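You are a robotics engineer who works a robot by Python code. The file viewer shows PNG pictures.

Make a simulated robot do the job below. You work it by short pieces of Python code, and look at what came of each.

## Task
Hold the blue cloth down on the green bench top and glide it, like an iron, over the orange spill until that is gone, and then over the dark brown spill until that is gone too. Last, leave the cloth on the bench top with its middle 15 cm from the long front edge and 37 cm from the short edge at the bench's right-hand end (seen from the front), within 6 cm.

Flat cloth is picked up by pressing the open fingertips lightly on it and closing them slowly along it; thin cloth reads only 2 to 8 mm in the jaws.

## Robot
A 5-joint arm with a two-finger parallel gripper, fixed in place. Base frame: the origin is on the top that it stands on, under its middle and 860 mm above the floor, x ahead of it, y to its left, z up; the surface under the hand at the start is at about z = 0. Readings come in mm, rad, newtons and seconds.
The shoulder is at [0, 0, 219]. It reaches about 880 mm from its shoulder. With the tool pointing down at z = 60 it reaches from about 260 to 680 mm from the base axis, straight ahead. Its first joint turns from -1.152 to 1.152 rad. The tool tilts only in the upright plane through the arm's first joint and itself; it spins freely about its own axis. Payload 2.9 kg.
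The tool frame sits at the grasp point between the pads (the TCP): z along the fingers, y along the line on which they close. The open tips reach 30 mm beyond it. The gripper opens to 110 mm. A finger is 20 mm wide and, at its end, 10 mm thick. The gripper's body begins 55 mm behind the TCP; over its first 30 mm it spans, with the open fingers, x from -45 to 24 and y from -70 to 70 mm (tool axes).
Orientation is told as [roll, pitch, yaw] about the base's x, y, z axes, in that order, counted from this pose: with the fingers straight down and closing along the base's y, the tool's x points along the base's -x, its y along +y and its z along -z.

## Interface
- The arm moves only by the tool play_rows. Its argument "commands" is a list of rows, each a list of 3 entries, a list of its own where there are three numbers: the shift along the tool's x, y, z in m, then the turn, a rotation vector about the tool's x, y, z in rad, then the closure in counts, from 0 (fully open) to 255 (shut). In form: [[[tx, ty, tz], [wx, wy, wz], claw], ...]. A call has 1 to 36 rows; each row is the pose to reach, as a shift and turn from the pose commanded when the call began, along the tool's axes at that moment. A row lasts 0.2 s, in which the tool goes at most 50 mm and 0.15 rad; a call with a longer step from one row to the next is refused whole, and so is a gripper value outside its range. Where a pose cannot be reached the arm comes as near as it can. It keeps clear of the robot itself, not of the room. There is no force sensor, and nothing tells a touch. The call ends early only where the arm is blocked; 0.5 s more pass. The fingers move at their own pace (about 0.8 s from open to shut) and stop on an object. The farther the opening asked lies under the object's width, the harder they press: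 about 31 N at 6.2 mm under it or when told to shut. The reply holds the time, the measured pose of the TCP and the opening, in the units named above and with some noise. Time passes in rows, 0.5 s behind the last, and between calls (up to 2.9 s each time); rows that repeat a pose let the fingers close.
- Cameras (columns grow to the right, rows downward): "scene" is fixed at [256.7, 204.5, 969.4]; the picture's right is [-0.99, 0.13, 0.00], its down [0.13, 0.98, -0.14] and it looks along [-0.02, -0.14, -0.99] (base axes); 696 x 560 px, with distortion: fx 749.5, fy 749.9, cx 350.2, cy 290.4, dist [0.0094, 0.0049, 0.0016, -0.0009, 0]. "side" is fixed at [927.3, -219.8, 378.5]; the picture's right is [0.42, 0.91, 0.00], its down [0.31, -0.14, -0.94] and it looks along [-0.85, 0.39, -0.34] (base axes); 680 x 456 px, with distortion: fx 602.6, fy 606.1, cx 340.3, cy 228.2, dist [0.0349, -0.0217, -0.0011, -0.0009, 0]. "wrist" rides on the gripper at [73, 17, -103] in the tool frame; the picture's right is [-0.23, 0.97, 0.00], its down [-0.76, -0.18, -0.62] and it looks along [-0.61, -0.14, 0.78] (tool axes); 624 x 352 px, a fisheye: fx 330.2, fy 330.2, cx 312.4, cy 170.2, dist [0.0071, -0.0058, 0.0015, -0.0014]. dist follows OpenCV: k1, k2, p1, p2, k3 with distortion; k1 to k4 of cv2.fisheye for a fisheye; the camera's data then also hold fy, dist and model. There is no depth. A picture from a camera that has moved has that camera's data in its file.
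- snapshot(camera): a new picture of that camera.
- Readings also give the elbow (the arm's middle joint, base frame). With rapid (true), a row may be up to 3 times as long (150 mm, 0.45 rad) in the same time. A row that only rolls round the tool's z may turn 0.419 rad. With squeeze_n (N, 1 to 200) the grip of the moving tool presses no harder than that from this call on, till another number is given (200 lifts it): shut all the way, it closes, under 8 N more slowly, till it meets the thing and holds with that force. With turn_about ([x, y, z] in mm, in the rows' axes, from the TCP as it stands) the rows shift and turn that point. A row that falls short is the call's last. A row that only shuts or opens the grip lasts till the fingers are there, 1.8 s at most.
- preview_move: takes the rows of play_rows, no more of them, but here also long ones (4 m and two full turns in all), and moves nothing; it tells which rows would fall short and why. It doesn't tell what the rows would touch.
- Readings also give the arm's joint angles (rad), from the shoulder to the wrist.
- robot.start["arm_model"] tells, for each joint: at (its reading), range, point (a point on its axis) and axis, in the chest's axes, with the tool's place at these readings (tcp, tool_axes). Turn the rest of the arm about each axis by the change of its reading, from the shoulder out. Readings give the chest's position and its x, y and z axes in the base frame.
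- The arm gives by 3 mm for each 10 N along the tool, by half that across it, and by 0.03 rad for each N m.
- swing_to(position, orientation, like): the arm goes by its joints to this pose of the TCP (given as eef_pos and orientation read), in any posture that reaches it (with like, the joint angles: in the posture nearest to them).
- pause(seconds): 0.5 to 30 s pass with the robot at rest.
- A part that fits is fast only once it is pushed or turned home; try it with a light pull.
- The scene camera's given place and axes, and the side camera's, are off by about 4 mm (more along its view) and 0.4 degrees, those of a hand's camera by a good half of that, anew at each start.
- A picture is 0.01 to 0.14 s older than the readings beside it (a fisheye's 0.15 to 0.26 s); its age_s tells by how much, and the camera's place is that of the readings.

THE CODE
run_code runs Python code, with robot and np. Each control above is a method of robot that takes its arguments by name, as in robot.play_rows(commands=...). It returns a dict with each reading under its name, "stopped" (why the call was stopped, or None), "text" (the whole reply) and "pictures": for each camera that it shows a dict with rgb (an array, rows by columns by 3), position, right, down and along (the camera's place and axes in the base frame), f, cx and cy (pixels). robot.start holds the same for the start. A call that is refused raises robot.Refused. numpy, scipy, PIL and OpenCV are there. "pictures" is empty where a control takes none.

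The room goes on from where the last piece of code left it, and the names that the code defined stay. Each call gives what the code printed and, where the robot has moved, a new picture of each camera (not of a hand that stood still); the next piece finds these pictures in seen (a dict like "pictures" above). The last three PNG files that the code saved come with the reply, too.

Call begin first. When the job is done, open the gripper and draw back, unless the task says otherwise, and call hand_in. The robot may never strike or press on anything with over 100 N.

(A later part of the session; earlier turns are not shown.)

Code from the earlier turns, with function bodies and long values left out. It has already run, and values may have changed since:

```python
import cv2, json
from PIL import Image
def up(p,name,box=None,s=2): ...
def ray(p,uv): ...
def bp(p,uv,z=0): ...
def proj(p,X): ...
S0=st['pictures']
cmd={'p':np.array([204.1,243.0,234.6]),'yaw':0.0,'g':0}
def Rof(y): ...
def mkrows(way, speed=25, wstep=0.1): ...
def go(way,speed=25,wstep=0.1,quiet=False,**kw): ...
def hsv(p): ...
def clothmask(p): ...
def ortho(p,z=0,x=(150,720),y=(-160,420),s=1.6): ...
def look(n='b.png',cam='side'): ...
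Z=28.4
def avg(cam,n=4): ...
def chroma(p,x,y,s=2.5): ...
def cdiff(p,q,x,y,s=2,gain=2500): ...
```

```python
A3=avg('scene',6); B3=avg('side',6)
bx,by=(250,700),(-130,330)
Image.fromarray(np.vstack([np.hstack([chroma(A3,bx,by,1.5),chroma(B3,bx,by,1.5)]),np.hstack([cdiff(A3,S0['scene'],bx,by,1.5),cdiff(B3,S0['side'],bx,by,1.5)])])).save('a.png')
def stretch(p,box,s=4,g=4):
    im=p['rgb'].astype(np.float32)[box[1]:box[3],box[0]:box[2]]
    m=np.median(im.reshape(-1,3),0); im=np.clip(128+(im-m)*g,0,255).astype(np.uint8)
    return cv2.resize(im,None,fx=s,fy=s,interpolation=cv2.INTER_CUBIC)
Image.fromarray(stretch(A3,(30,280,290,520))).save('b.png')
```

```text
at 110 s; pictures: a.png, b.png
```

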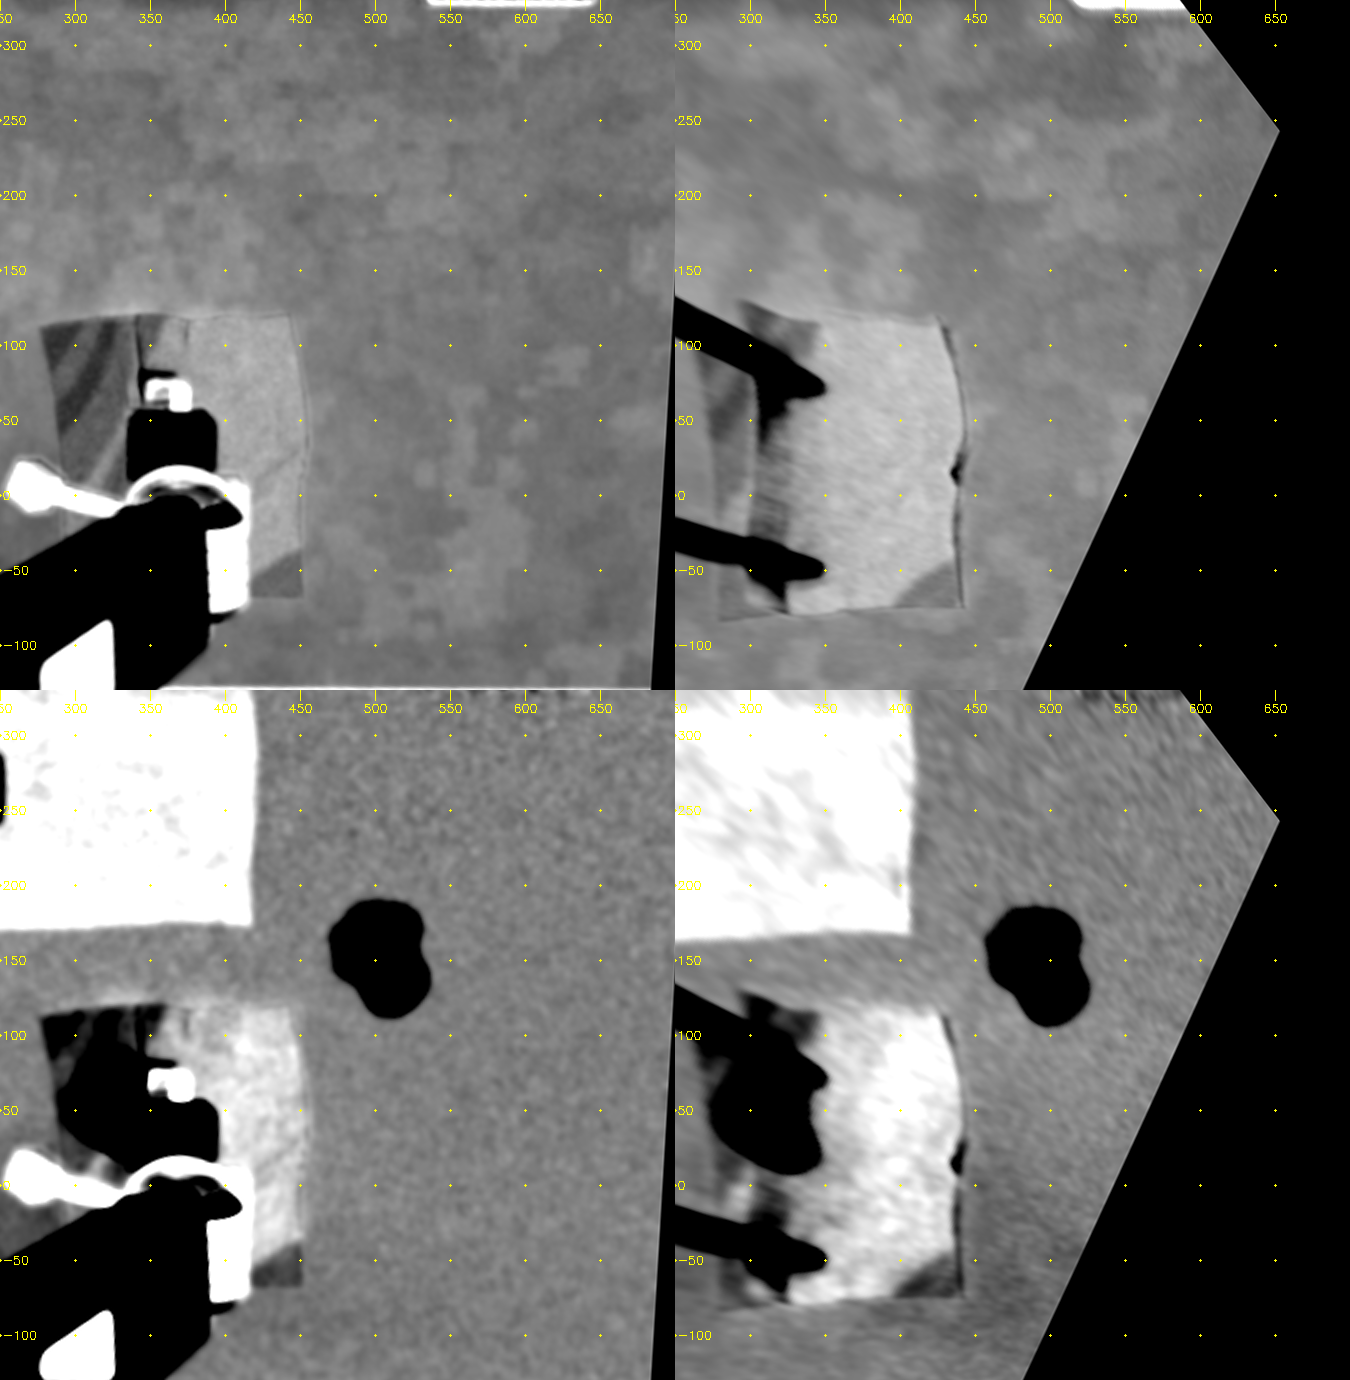

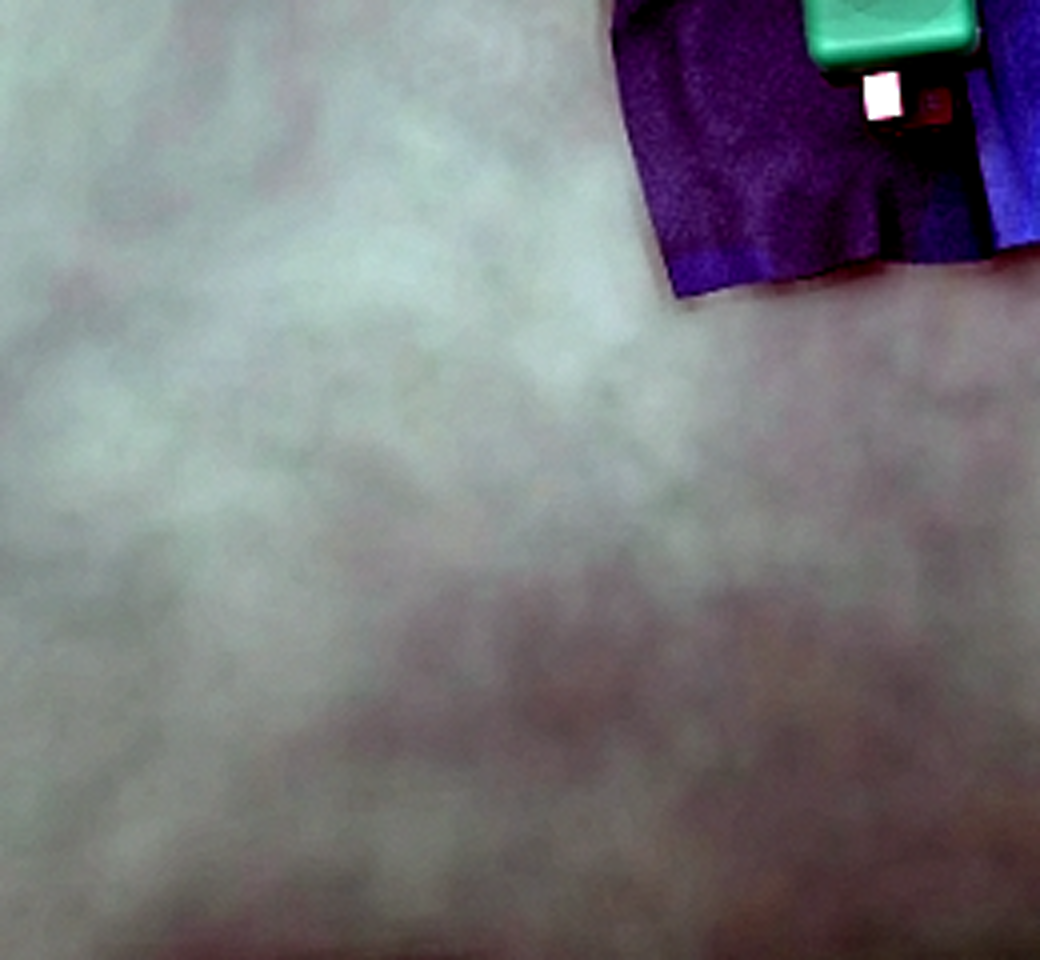

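```python
r=go([(347,14,36)],speed=3)
r=go([(349,14,90)],speed=10)
r=go([(330,14,170)],speed=25)
p=robot.snapshot(camera='wrist')['pictures']['wrist']
Image.fromarray(np.hstack([ortho(p,x=(200,500),y=(-150,170),s=2),ortho(robot.snapshot(camera='side')['pictures']['side'],x=(200,500),y=(-150,170),s=2)])).save('a.png')
```

```text
t 111.0 cmd [347.  14.  36.] meas [347.1, 14.1, 36.6] err [0.1 0.1 0.6] [0.0, 0.0, -0.001] 110.0
t 112.6 cmd [349.  14.  90.] meas [348.5, 14.8, 89.5] err [-0.5  0.8 -0.5] [0.0, 0.0, -0.001] 110.0
t 113.8 cmd [330.  14. 170.] meas [331.5, 15.0, 170.0] err [1.5 1.  0. ] [0.0, -0.002, -0.001] 110.0
at 114 s; pictures: scene, wrist, side, a.png
```

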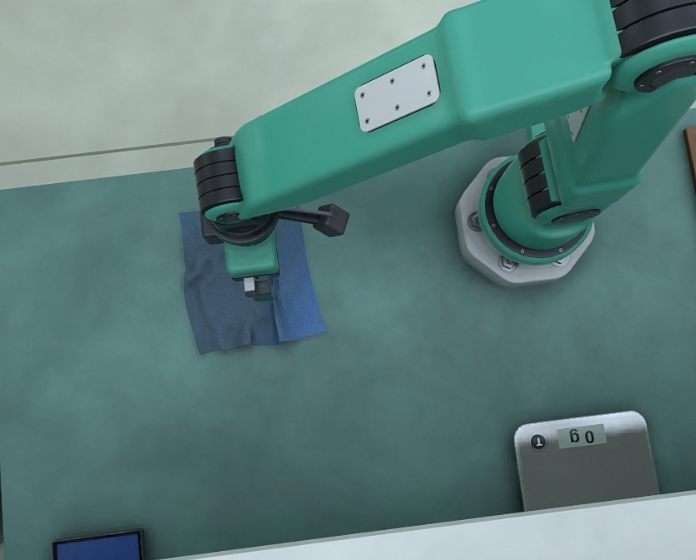

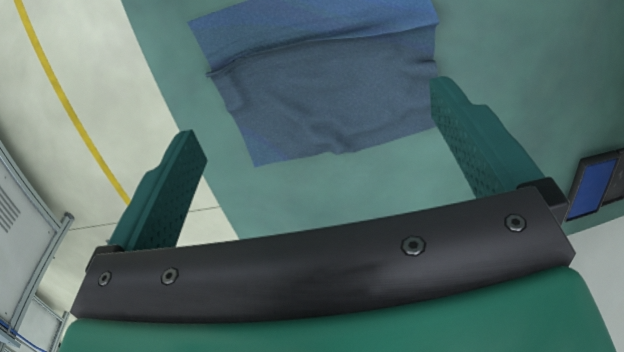

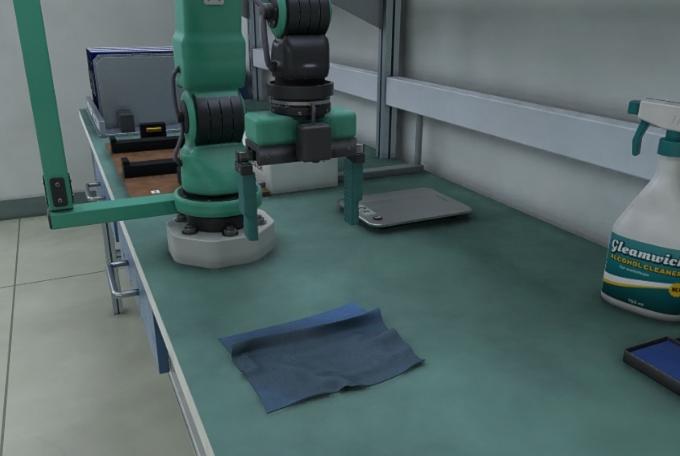

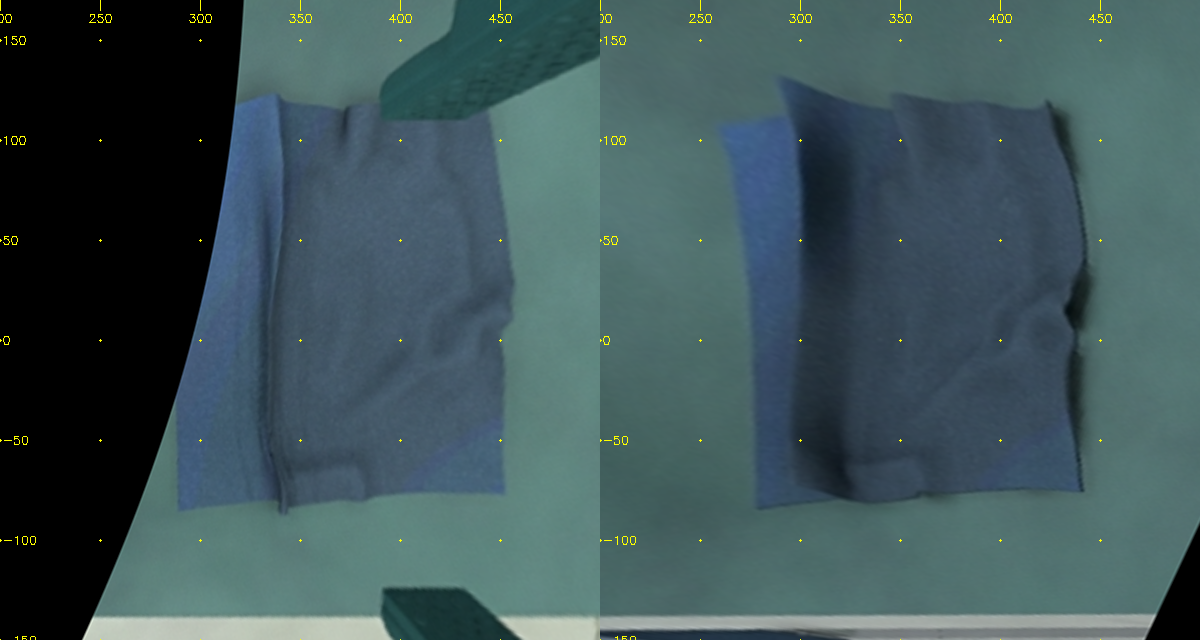

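```python
def prev(way):
    R=Rof(cmd['yaw'])
    rows=[[list(map(float,R.T@(np.array(p,float)-cmd['p'])/1000)),[0,0,0],0] for p in way]
    print(robot.preview_move(commands=rows)['text'])
prev([(301,14,60),(301,14,29),(280,14,29),(270,14,29),(260,14,29),(250,14,29)])
```

```text
every row is in reach
at 114 s; pictures: scene, wrist, side
```

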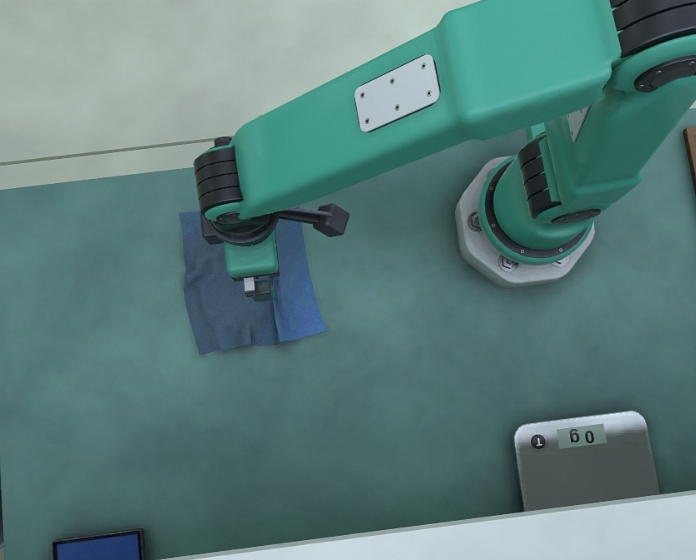

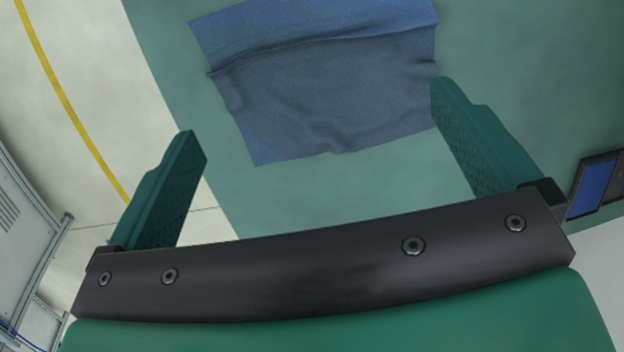

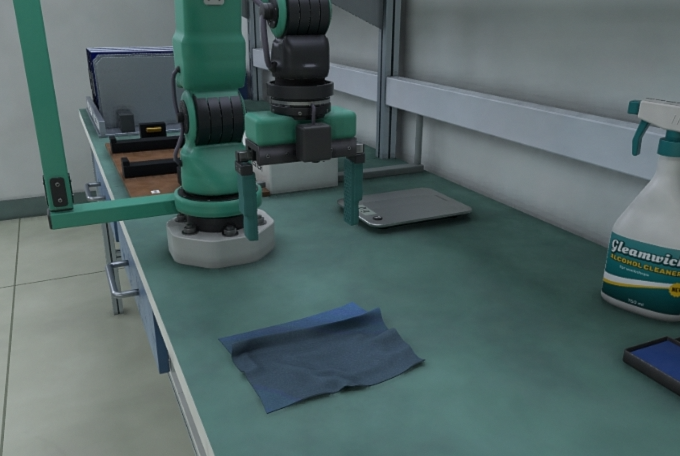

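```python
r=go([(302,15,70)],speed=20)
r=go([(302,15,38)],speed=8)
r=go([(302,15,29)],speed=3)
r=go([(256,13,29)],speed=4)
Image.fromarray(ortho(robot.snapshot(camera='side')['pictures']['side'],x=(180,500),y=(-150,170),s=2)).save('a.png')
```

```text
t 115.6 cmd [302.  15.  70.] meas [302.6, 14.4, 69.9] err [ 0.6 -0.6 -0.1] [0.0, 0.0, -0.001] 110.0
t 116.9 cmd [302.  15.  38.] meas [301.2, 15.4, 37.9] err [-0.8  0.4 -0.1] [0.0, 0.0, -0.001] 110.0
t 117.8 cmd [302.  15.  29.] meas [302.2, 14.9, 31.1] err [ 0.2 -0.1  2.1] [0.0, 0.0, -0.001] 110.0
t 120.7 cmd [256.  13.  29.] meas [258.6, 14.2, 31.4] err [2.6 1.2 2.4] [0.0, -0.006, -0.001] 110.0
at 121 s; pictures: scene, wrist, side, a.png
```

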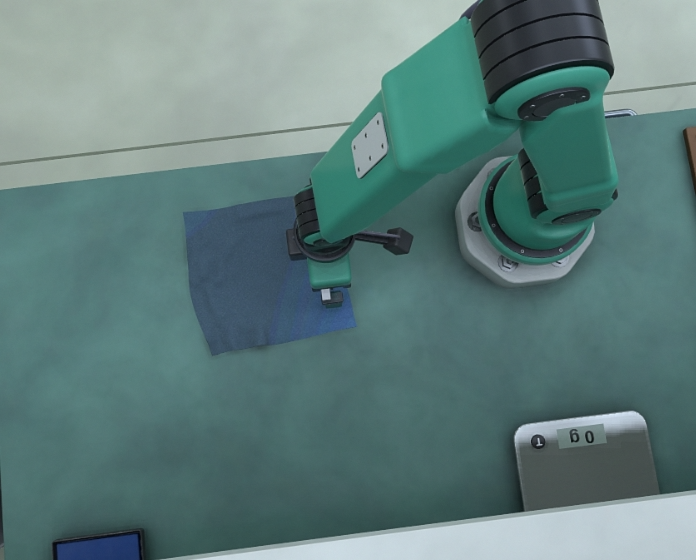

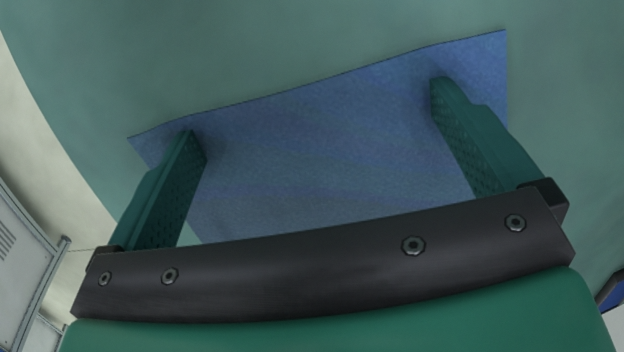

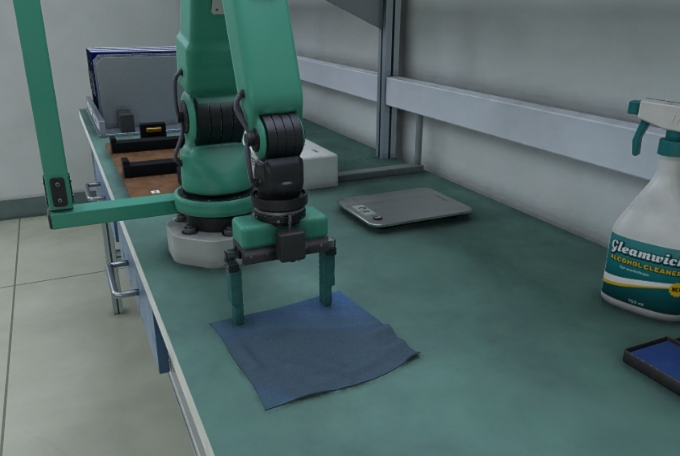

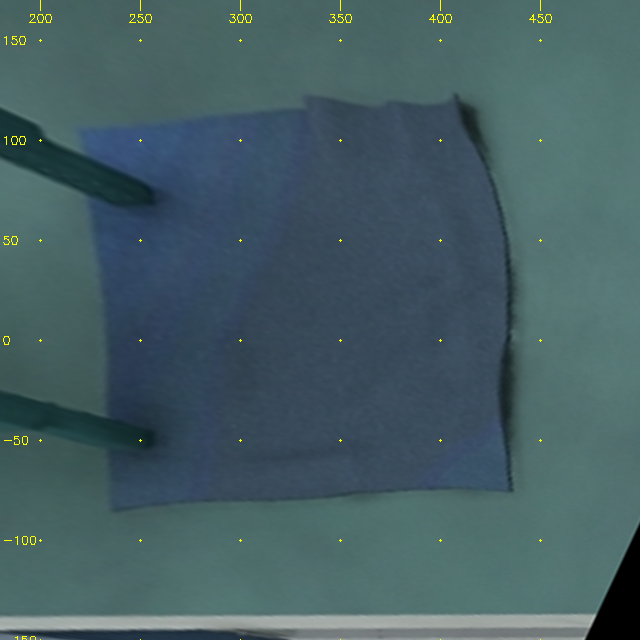

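```python
r=go([(259,14,38)],speed=3)
r=go([(265,14,90)],speed=12)
r=go([(280,60,170),(215,215,220)],speed=25)
robot.pause(seconds=2)
A4=avg('scene',4); B4=avg('side',4)
def cm(p):
    q=dict(p); q['rgb']=np.clip(p['rgb'],0,255).astype(np.uint8)
    x,y,s=(180,520),(-130,180),2
    xs=np.arange(x[0],x[1],1/s); ys=np.arange(y[1],y[0],-1/s)
    X,Y=np.meshgrid(xs,ys); u=proj(q,np.stack([X,Y,0*X+1],-1)).reshape(*X.shape,2).astype(np.float32)
    im=cv2.remap(q['rgb'],u[...,0],u[...,1],cv2.INTER_LINEAR).astype(float)
    m=((im[...,2]-im[...,1])>8).astype(np.uint8); m=cv2.morphologyEx(m,cv2.MORPH_OPEN,np.ones((5,5),np.uint8))
    n,l,st_,c=cv2.connectedComponentsWithStats(m); m=l==1+np.argmax(st_[1:,4])
    return np.array([X[m].mean(),Y[m].mean()]),m.sum()/s/s
for nm,p,ex,ey in(('scene',A4,704,-128),('side',B4,696,-138)):
    c,a=cm(p); print(nm,c,'area',a,'from front',round(c[1]-ey),'from right end',round(ex-c[0]))
def u8(p): q=dict(p); q['rgb']=np.clip(p['rgb'],0,255).astype(np.uint8); return q
im=ortho(u8(A4)); cv2.circle(im,(int((334-150)*1.6),int((420-22)*1.6)),96,(255,0,0),1); Image.fromarray(im).save('a.png')
d=np.abs(B4['rgb']-S0['side']['rgb']).max(2); d2=np.abs(A4['rgb']-S0['scene']['rgb']).max(2)
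Image.fromarray(np.clip(np.vstack([d2[:,:680],d])*5,0,255).astype(np.uint8)).save('b.png')
```

```text
t 121.8 cmd [259.  14.  38.] meas [258.8, 15.1, 36.7] err [-0.2  1.1 -1.3] [-0.001, 0.0, 0.0] 110.0
t 123.2 cmd [265.  14.  90.] meas [265.6, 14.3, 90.0] err [0.6 0.3 0. ] [-0.001, 0.0, 0.0] 110.0
t 126.0 cmd [215. 215. 220.] meas [214.5, 214.9, 220.9] err [-0.5 -0.1  0.9] [-0.001, 0.0, -0.002] 110.0
scene [343.3  24.2] area 37815.75 from front 152 from right end 361
side [329.8  17.9] area 38747.75 from front 156 from right end 366
at 128 s; pictures: scene, wrist, side, a.png, b.png
```

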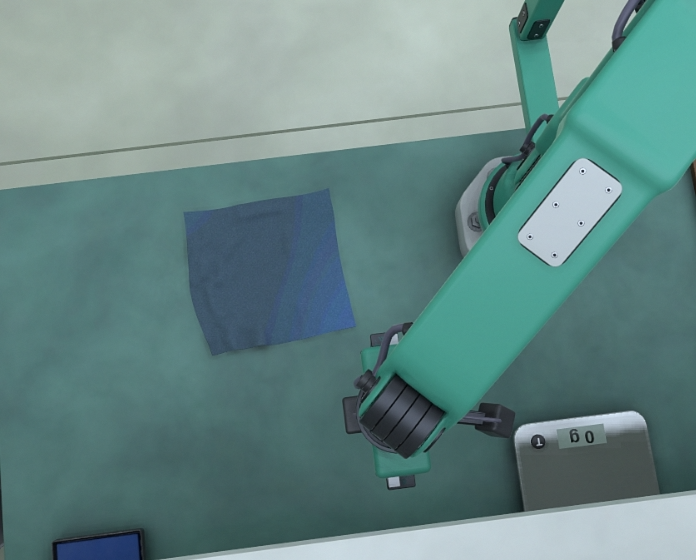

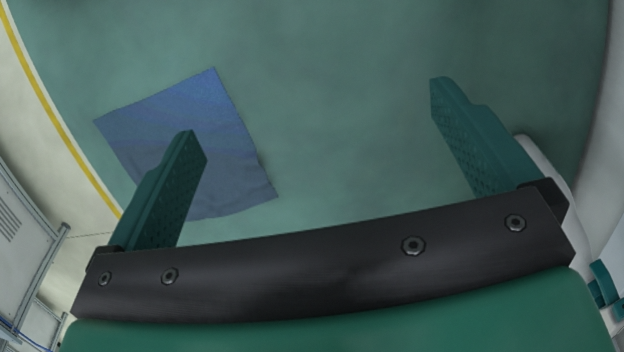

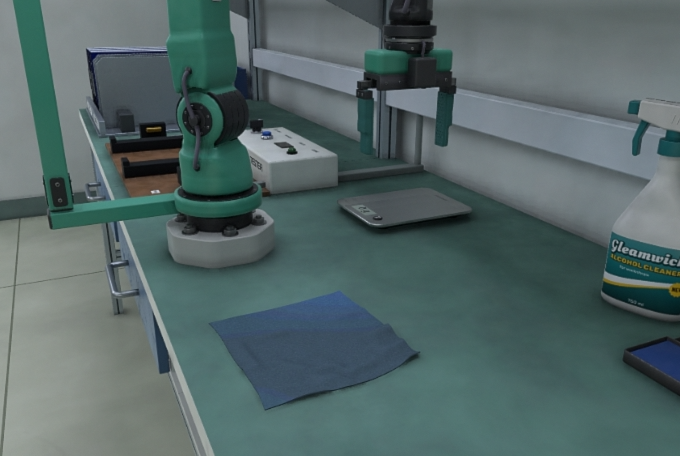

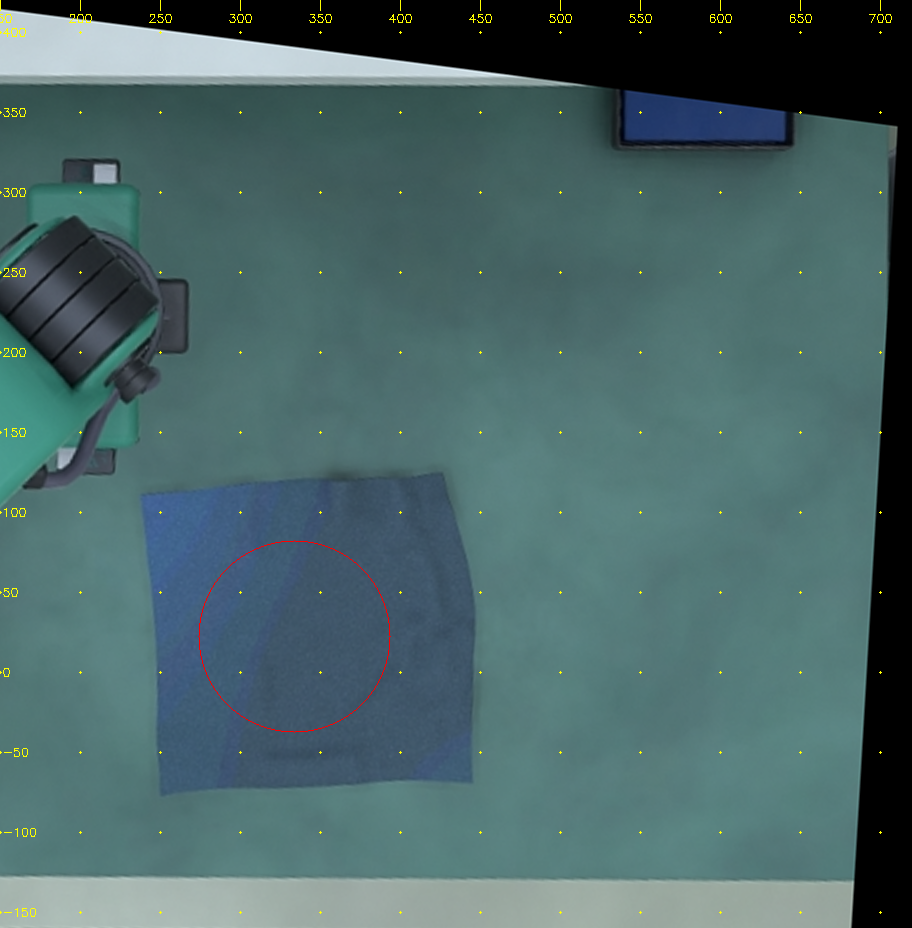

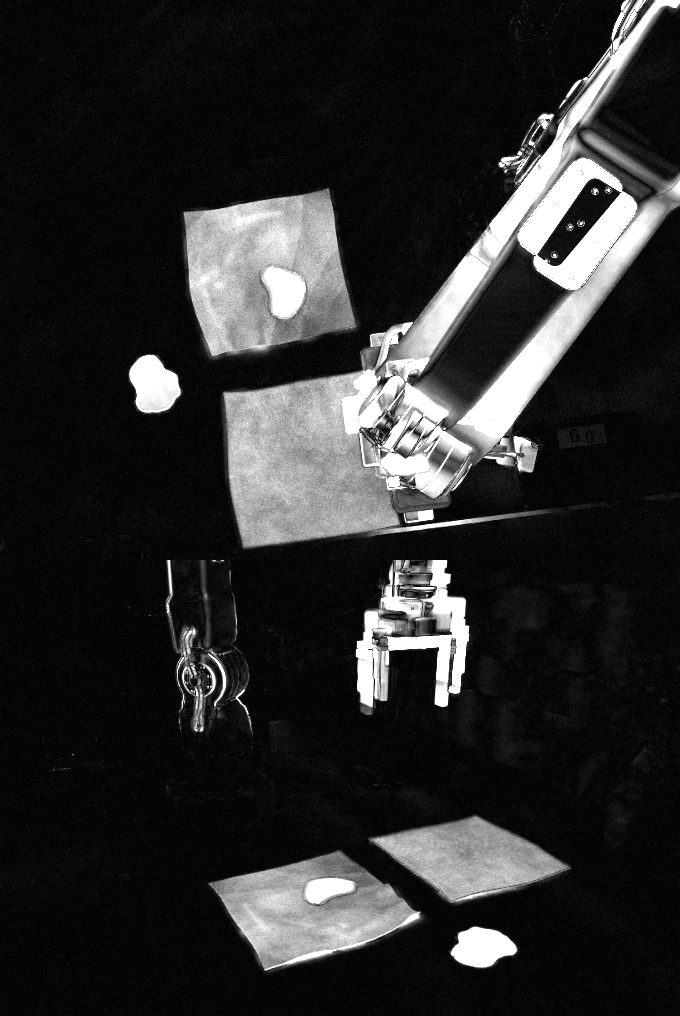

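Request:
hand_in()

```text
Handed in.
```

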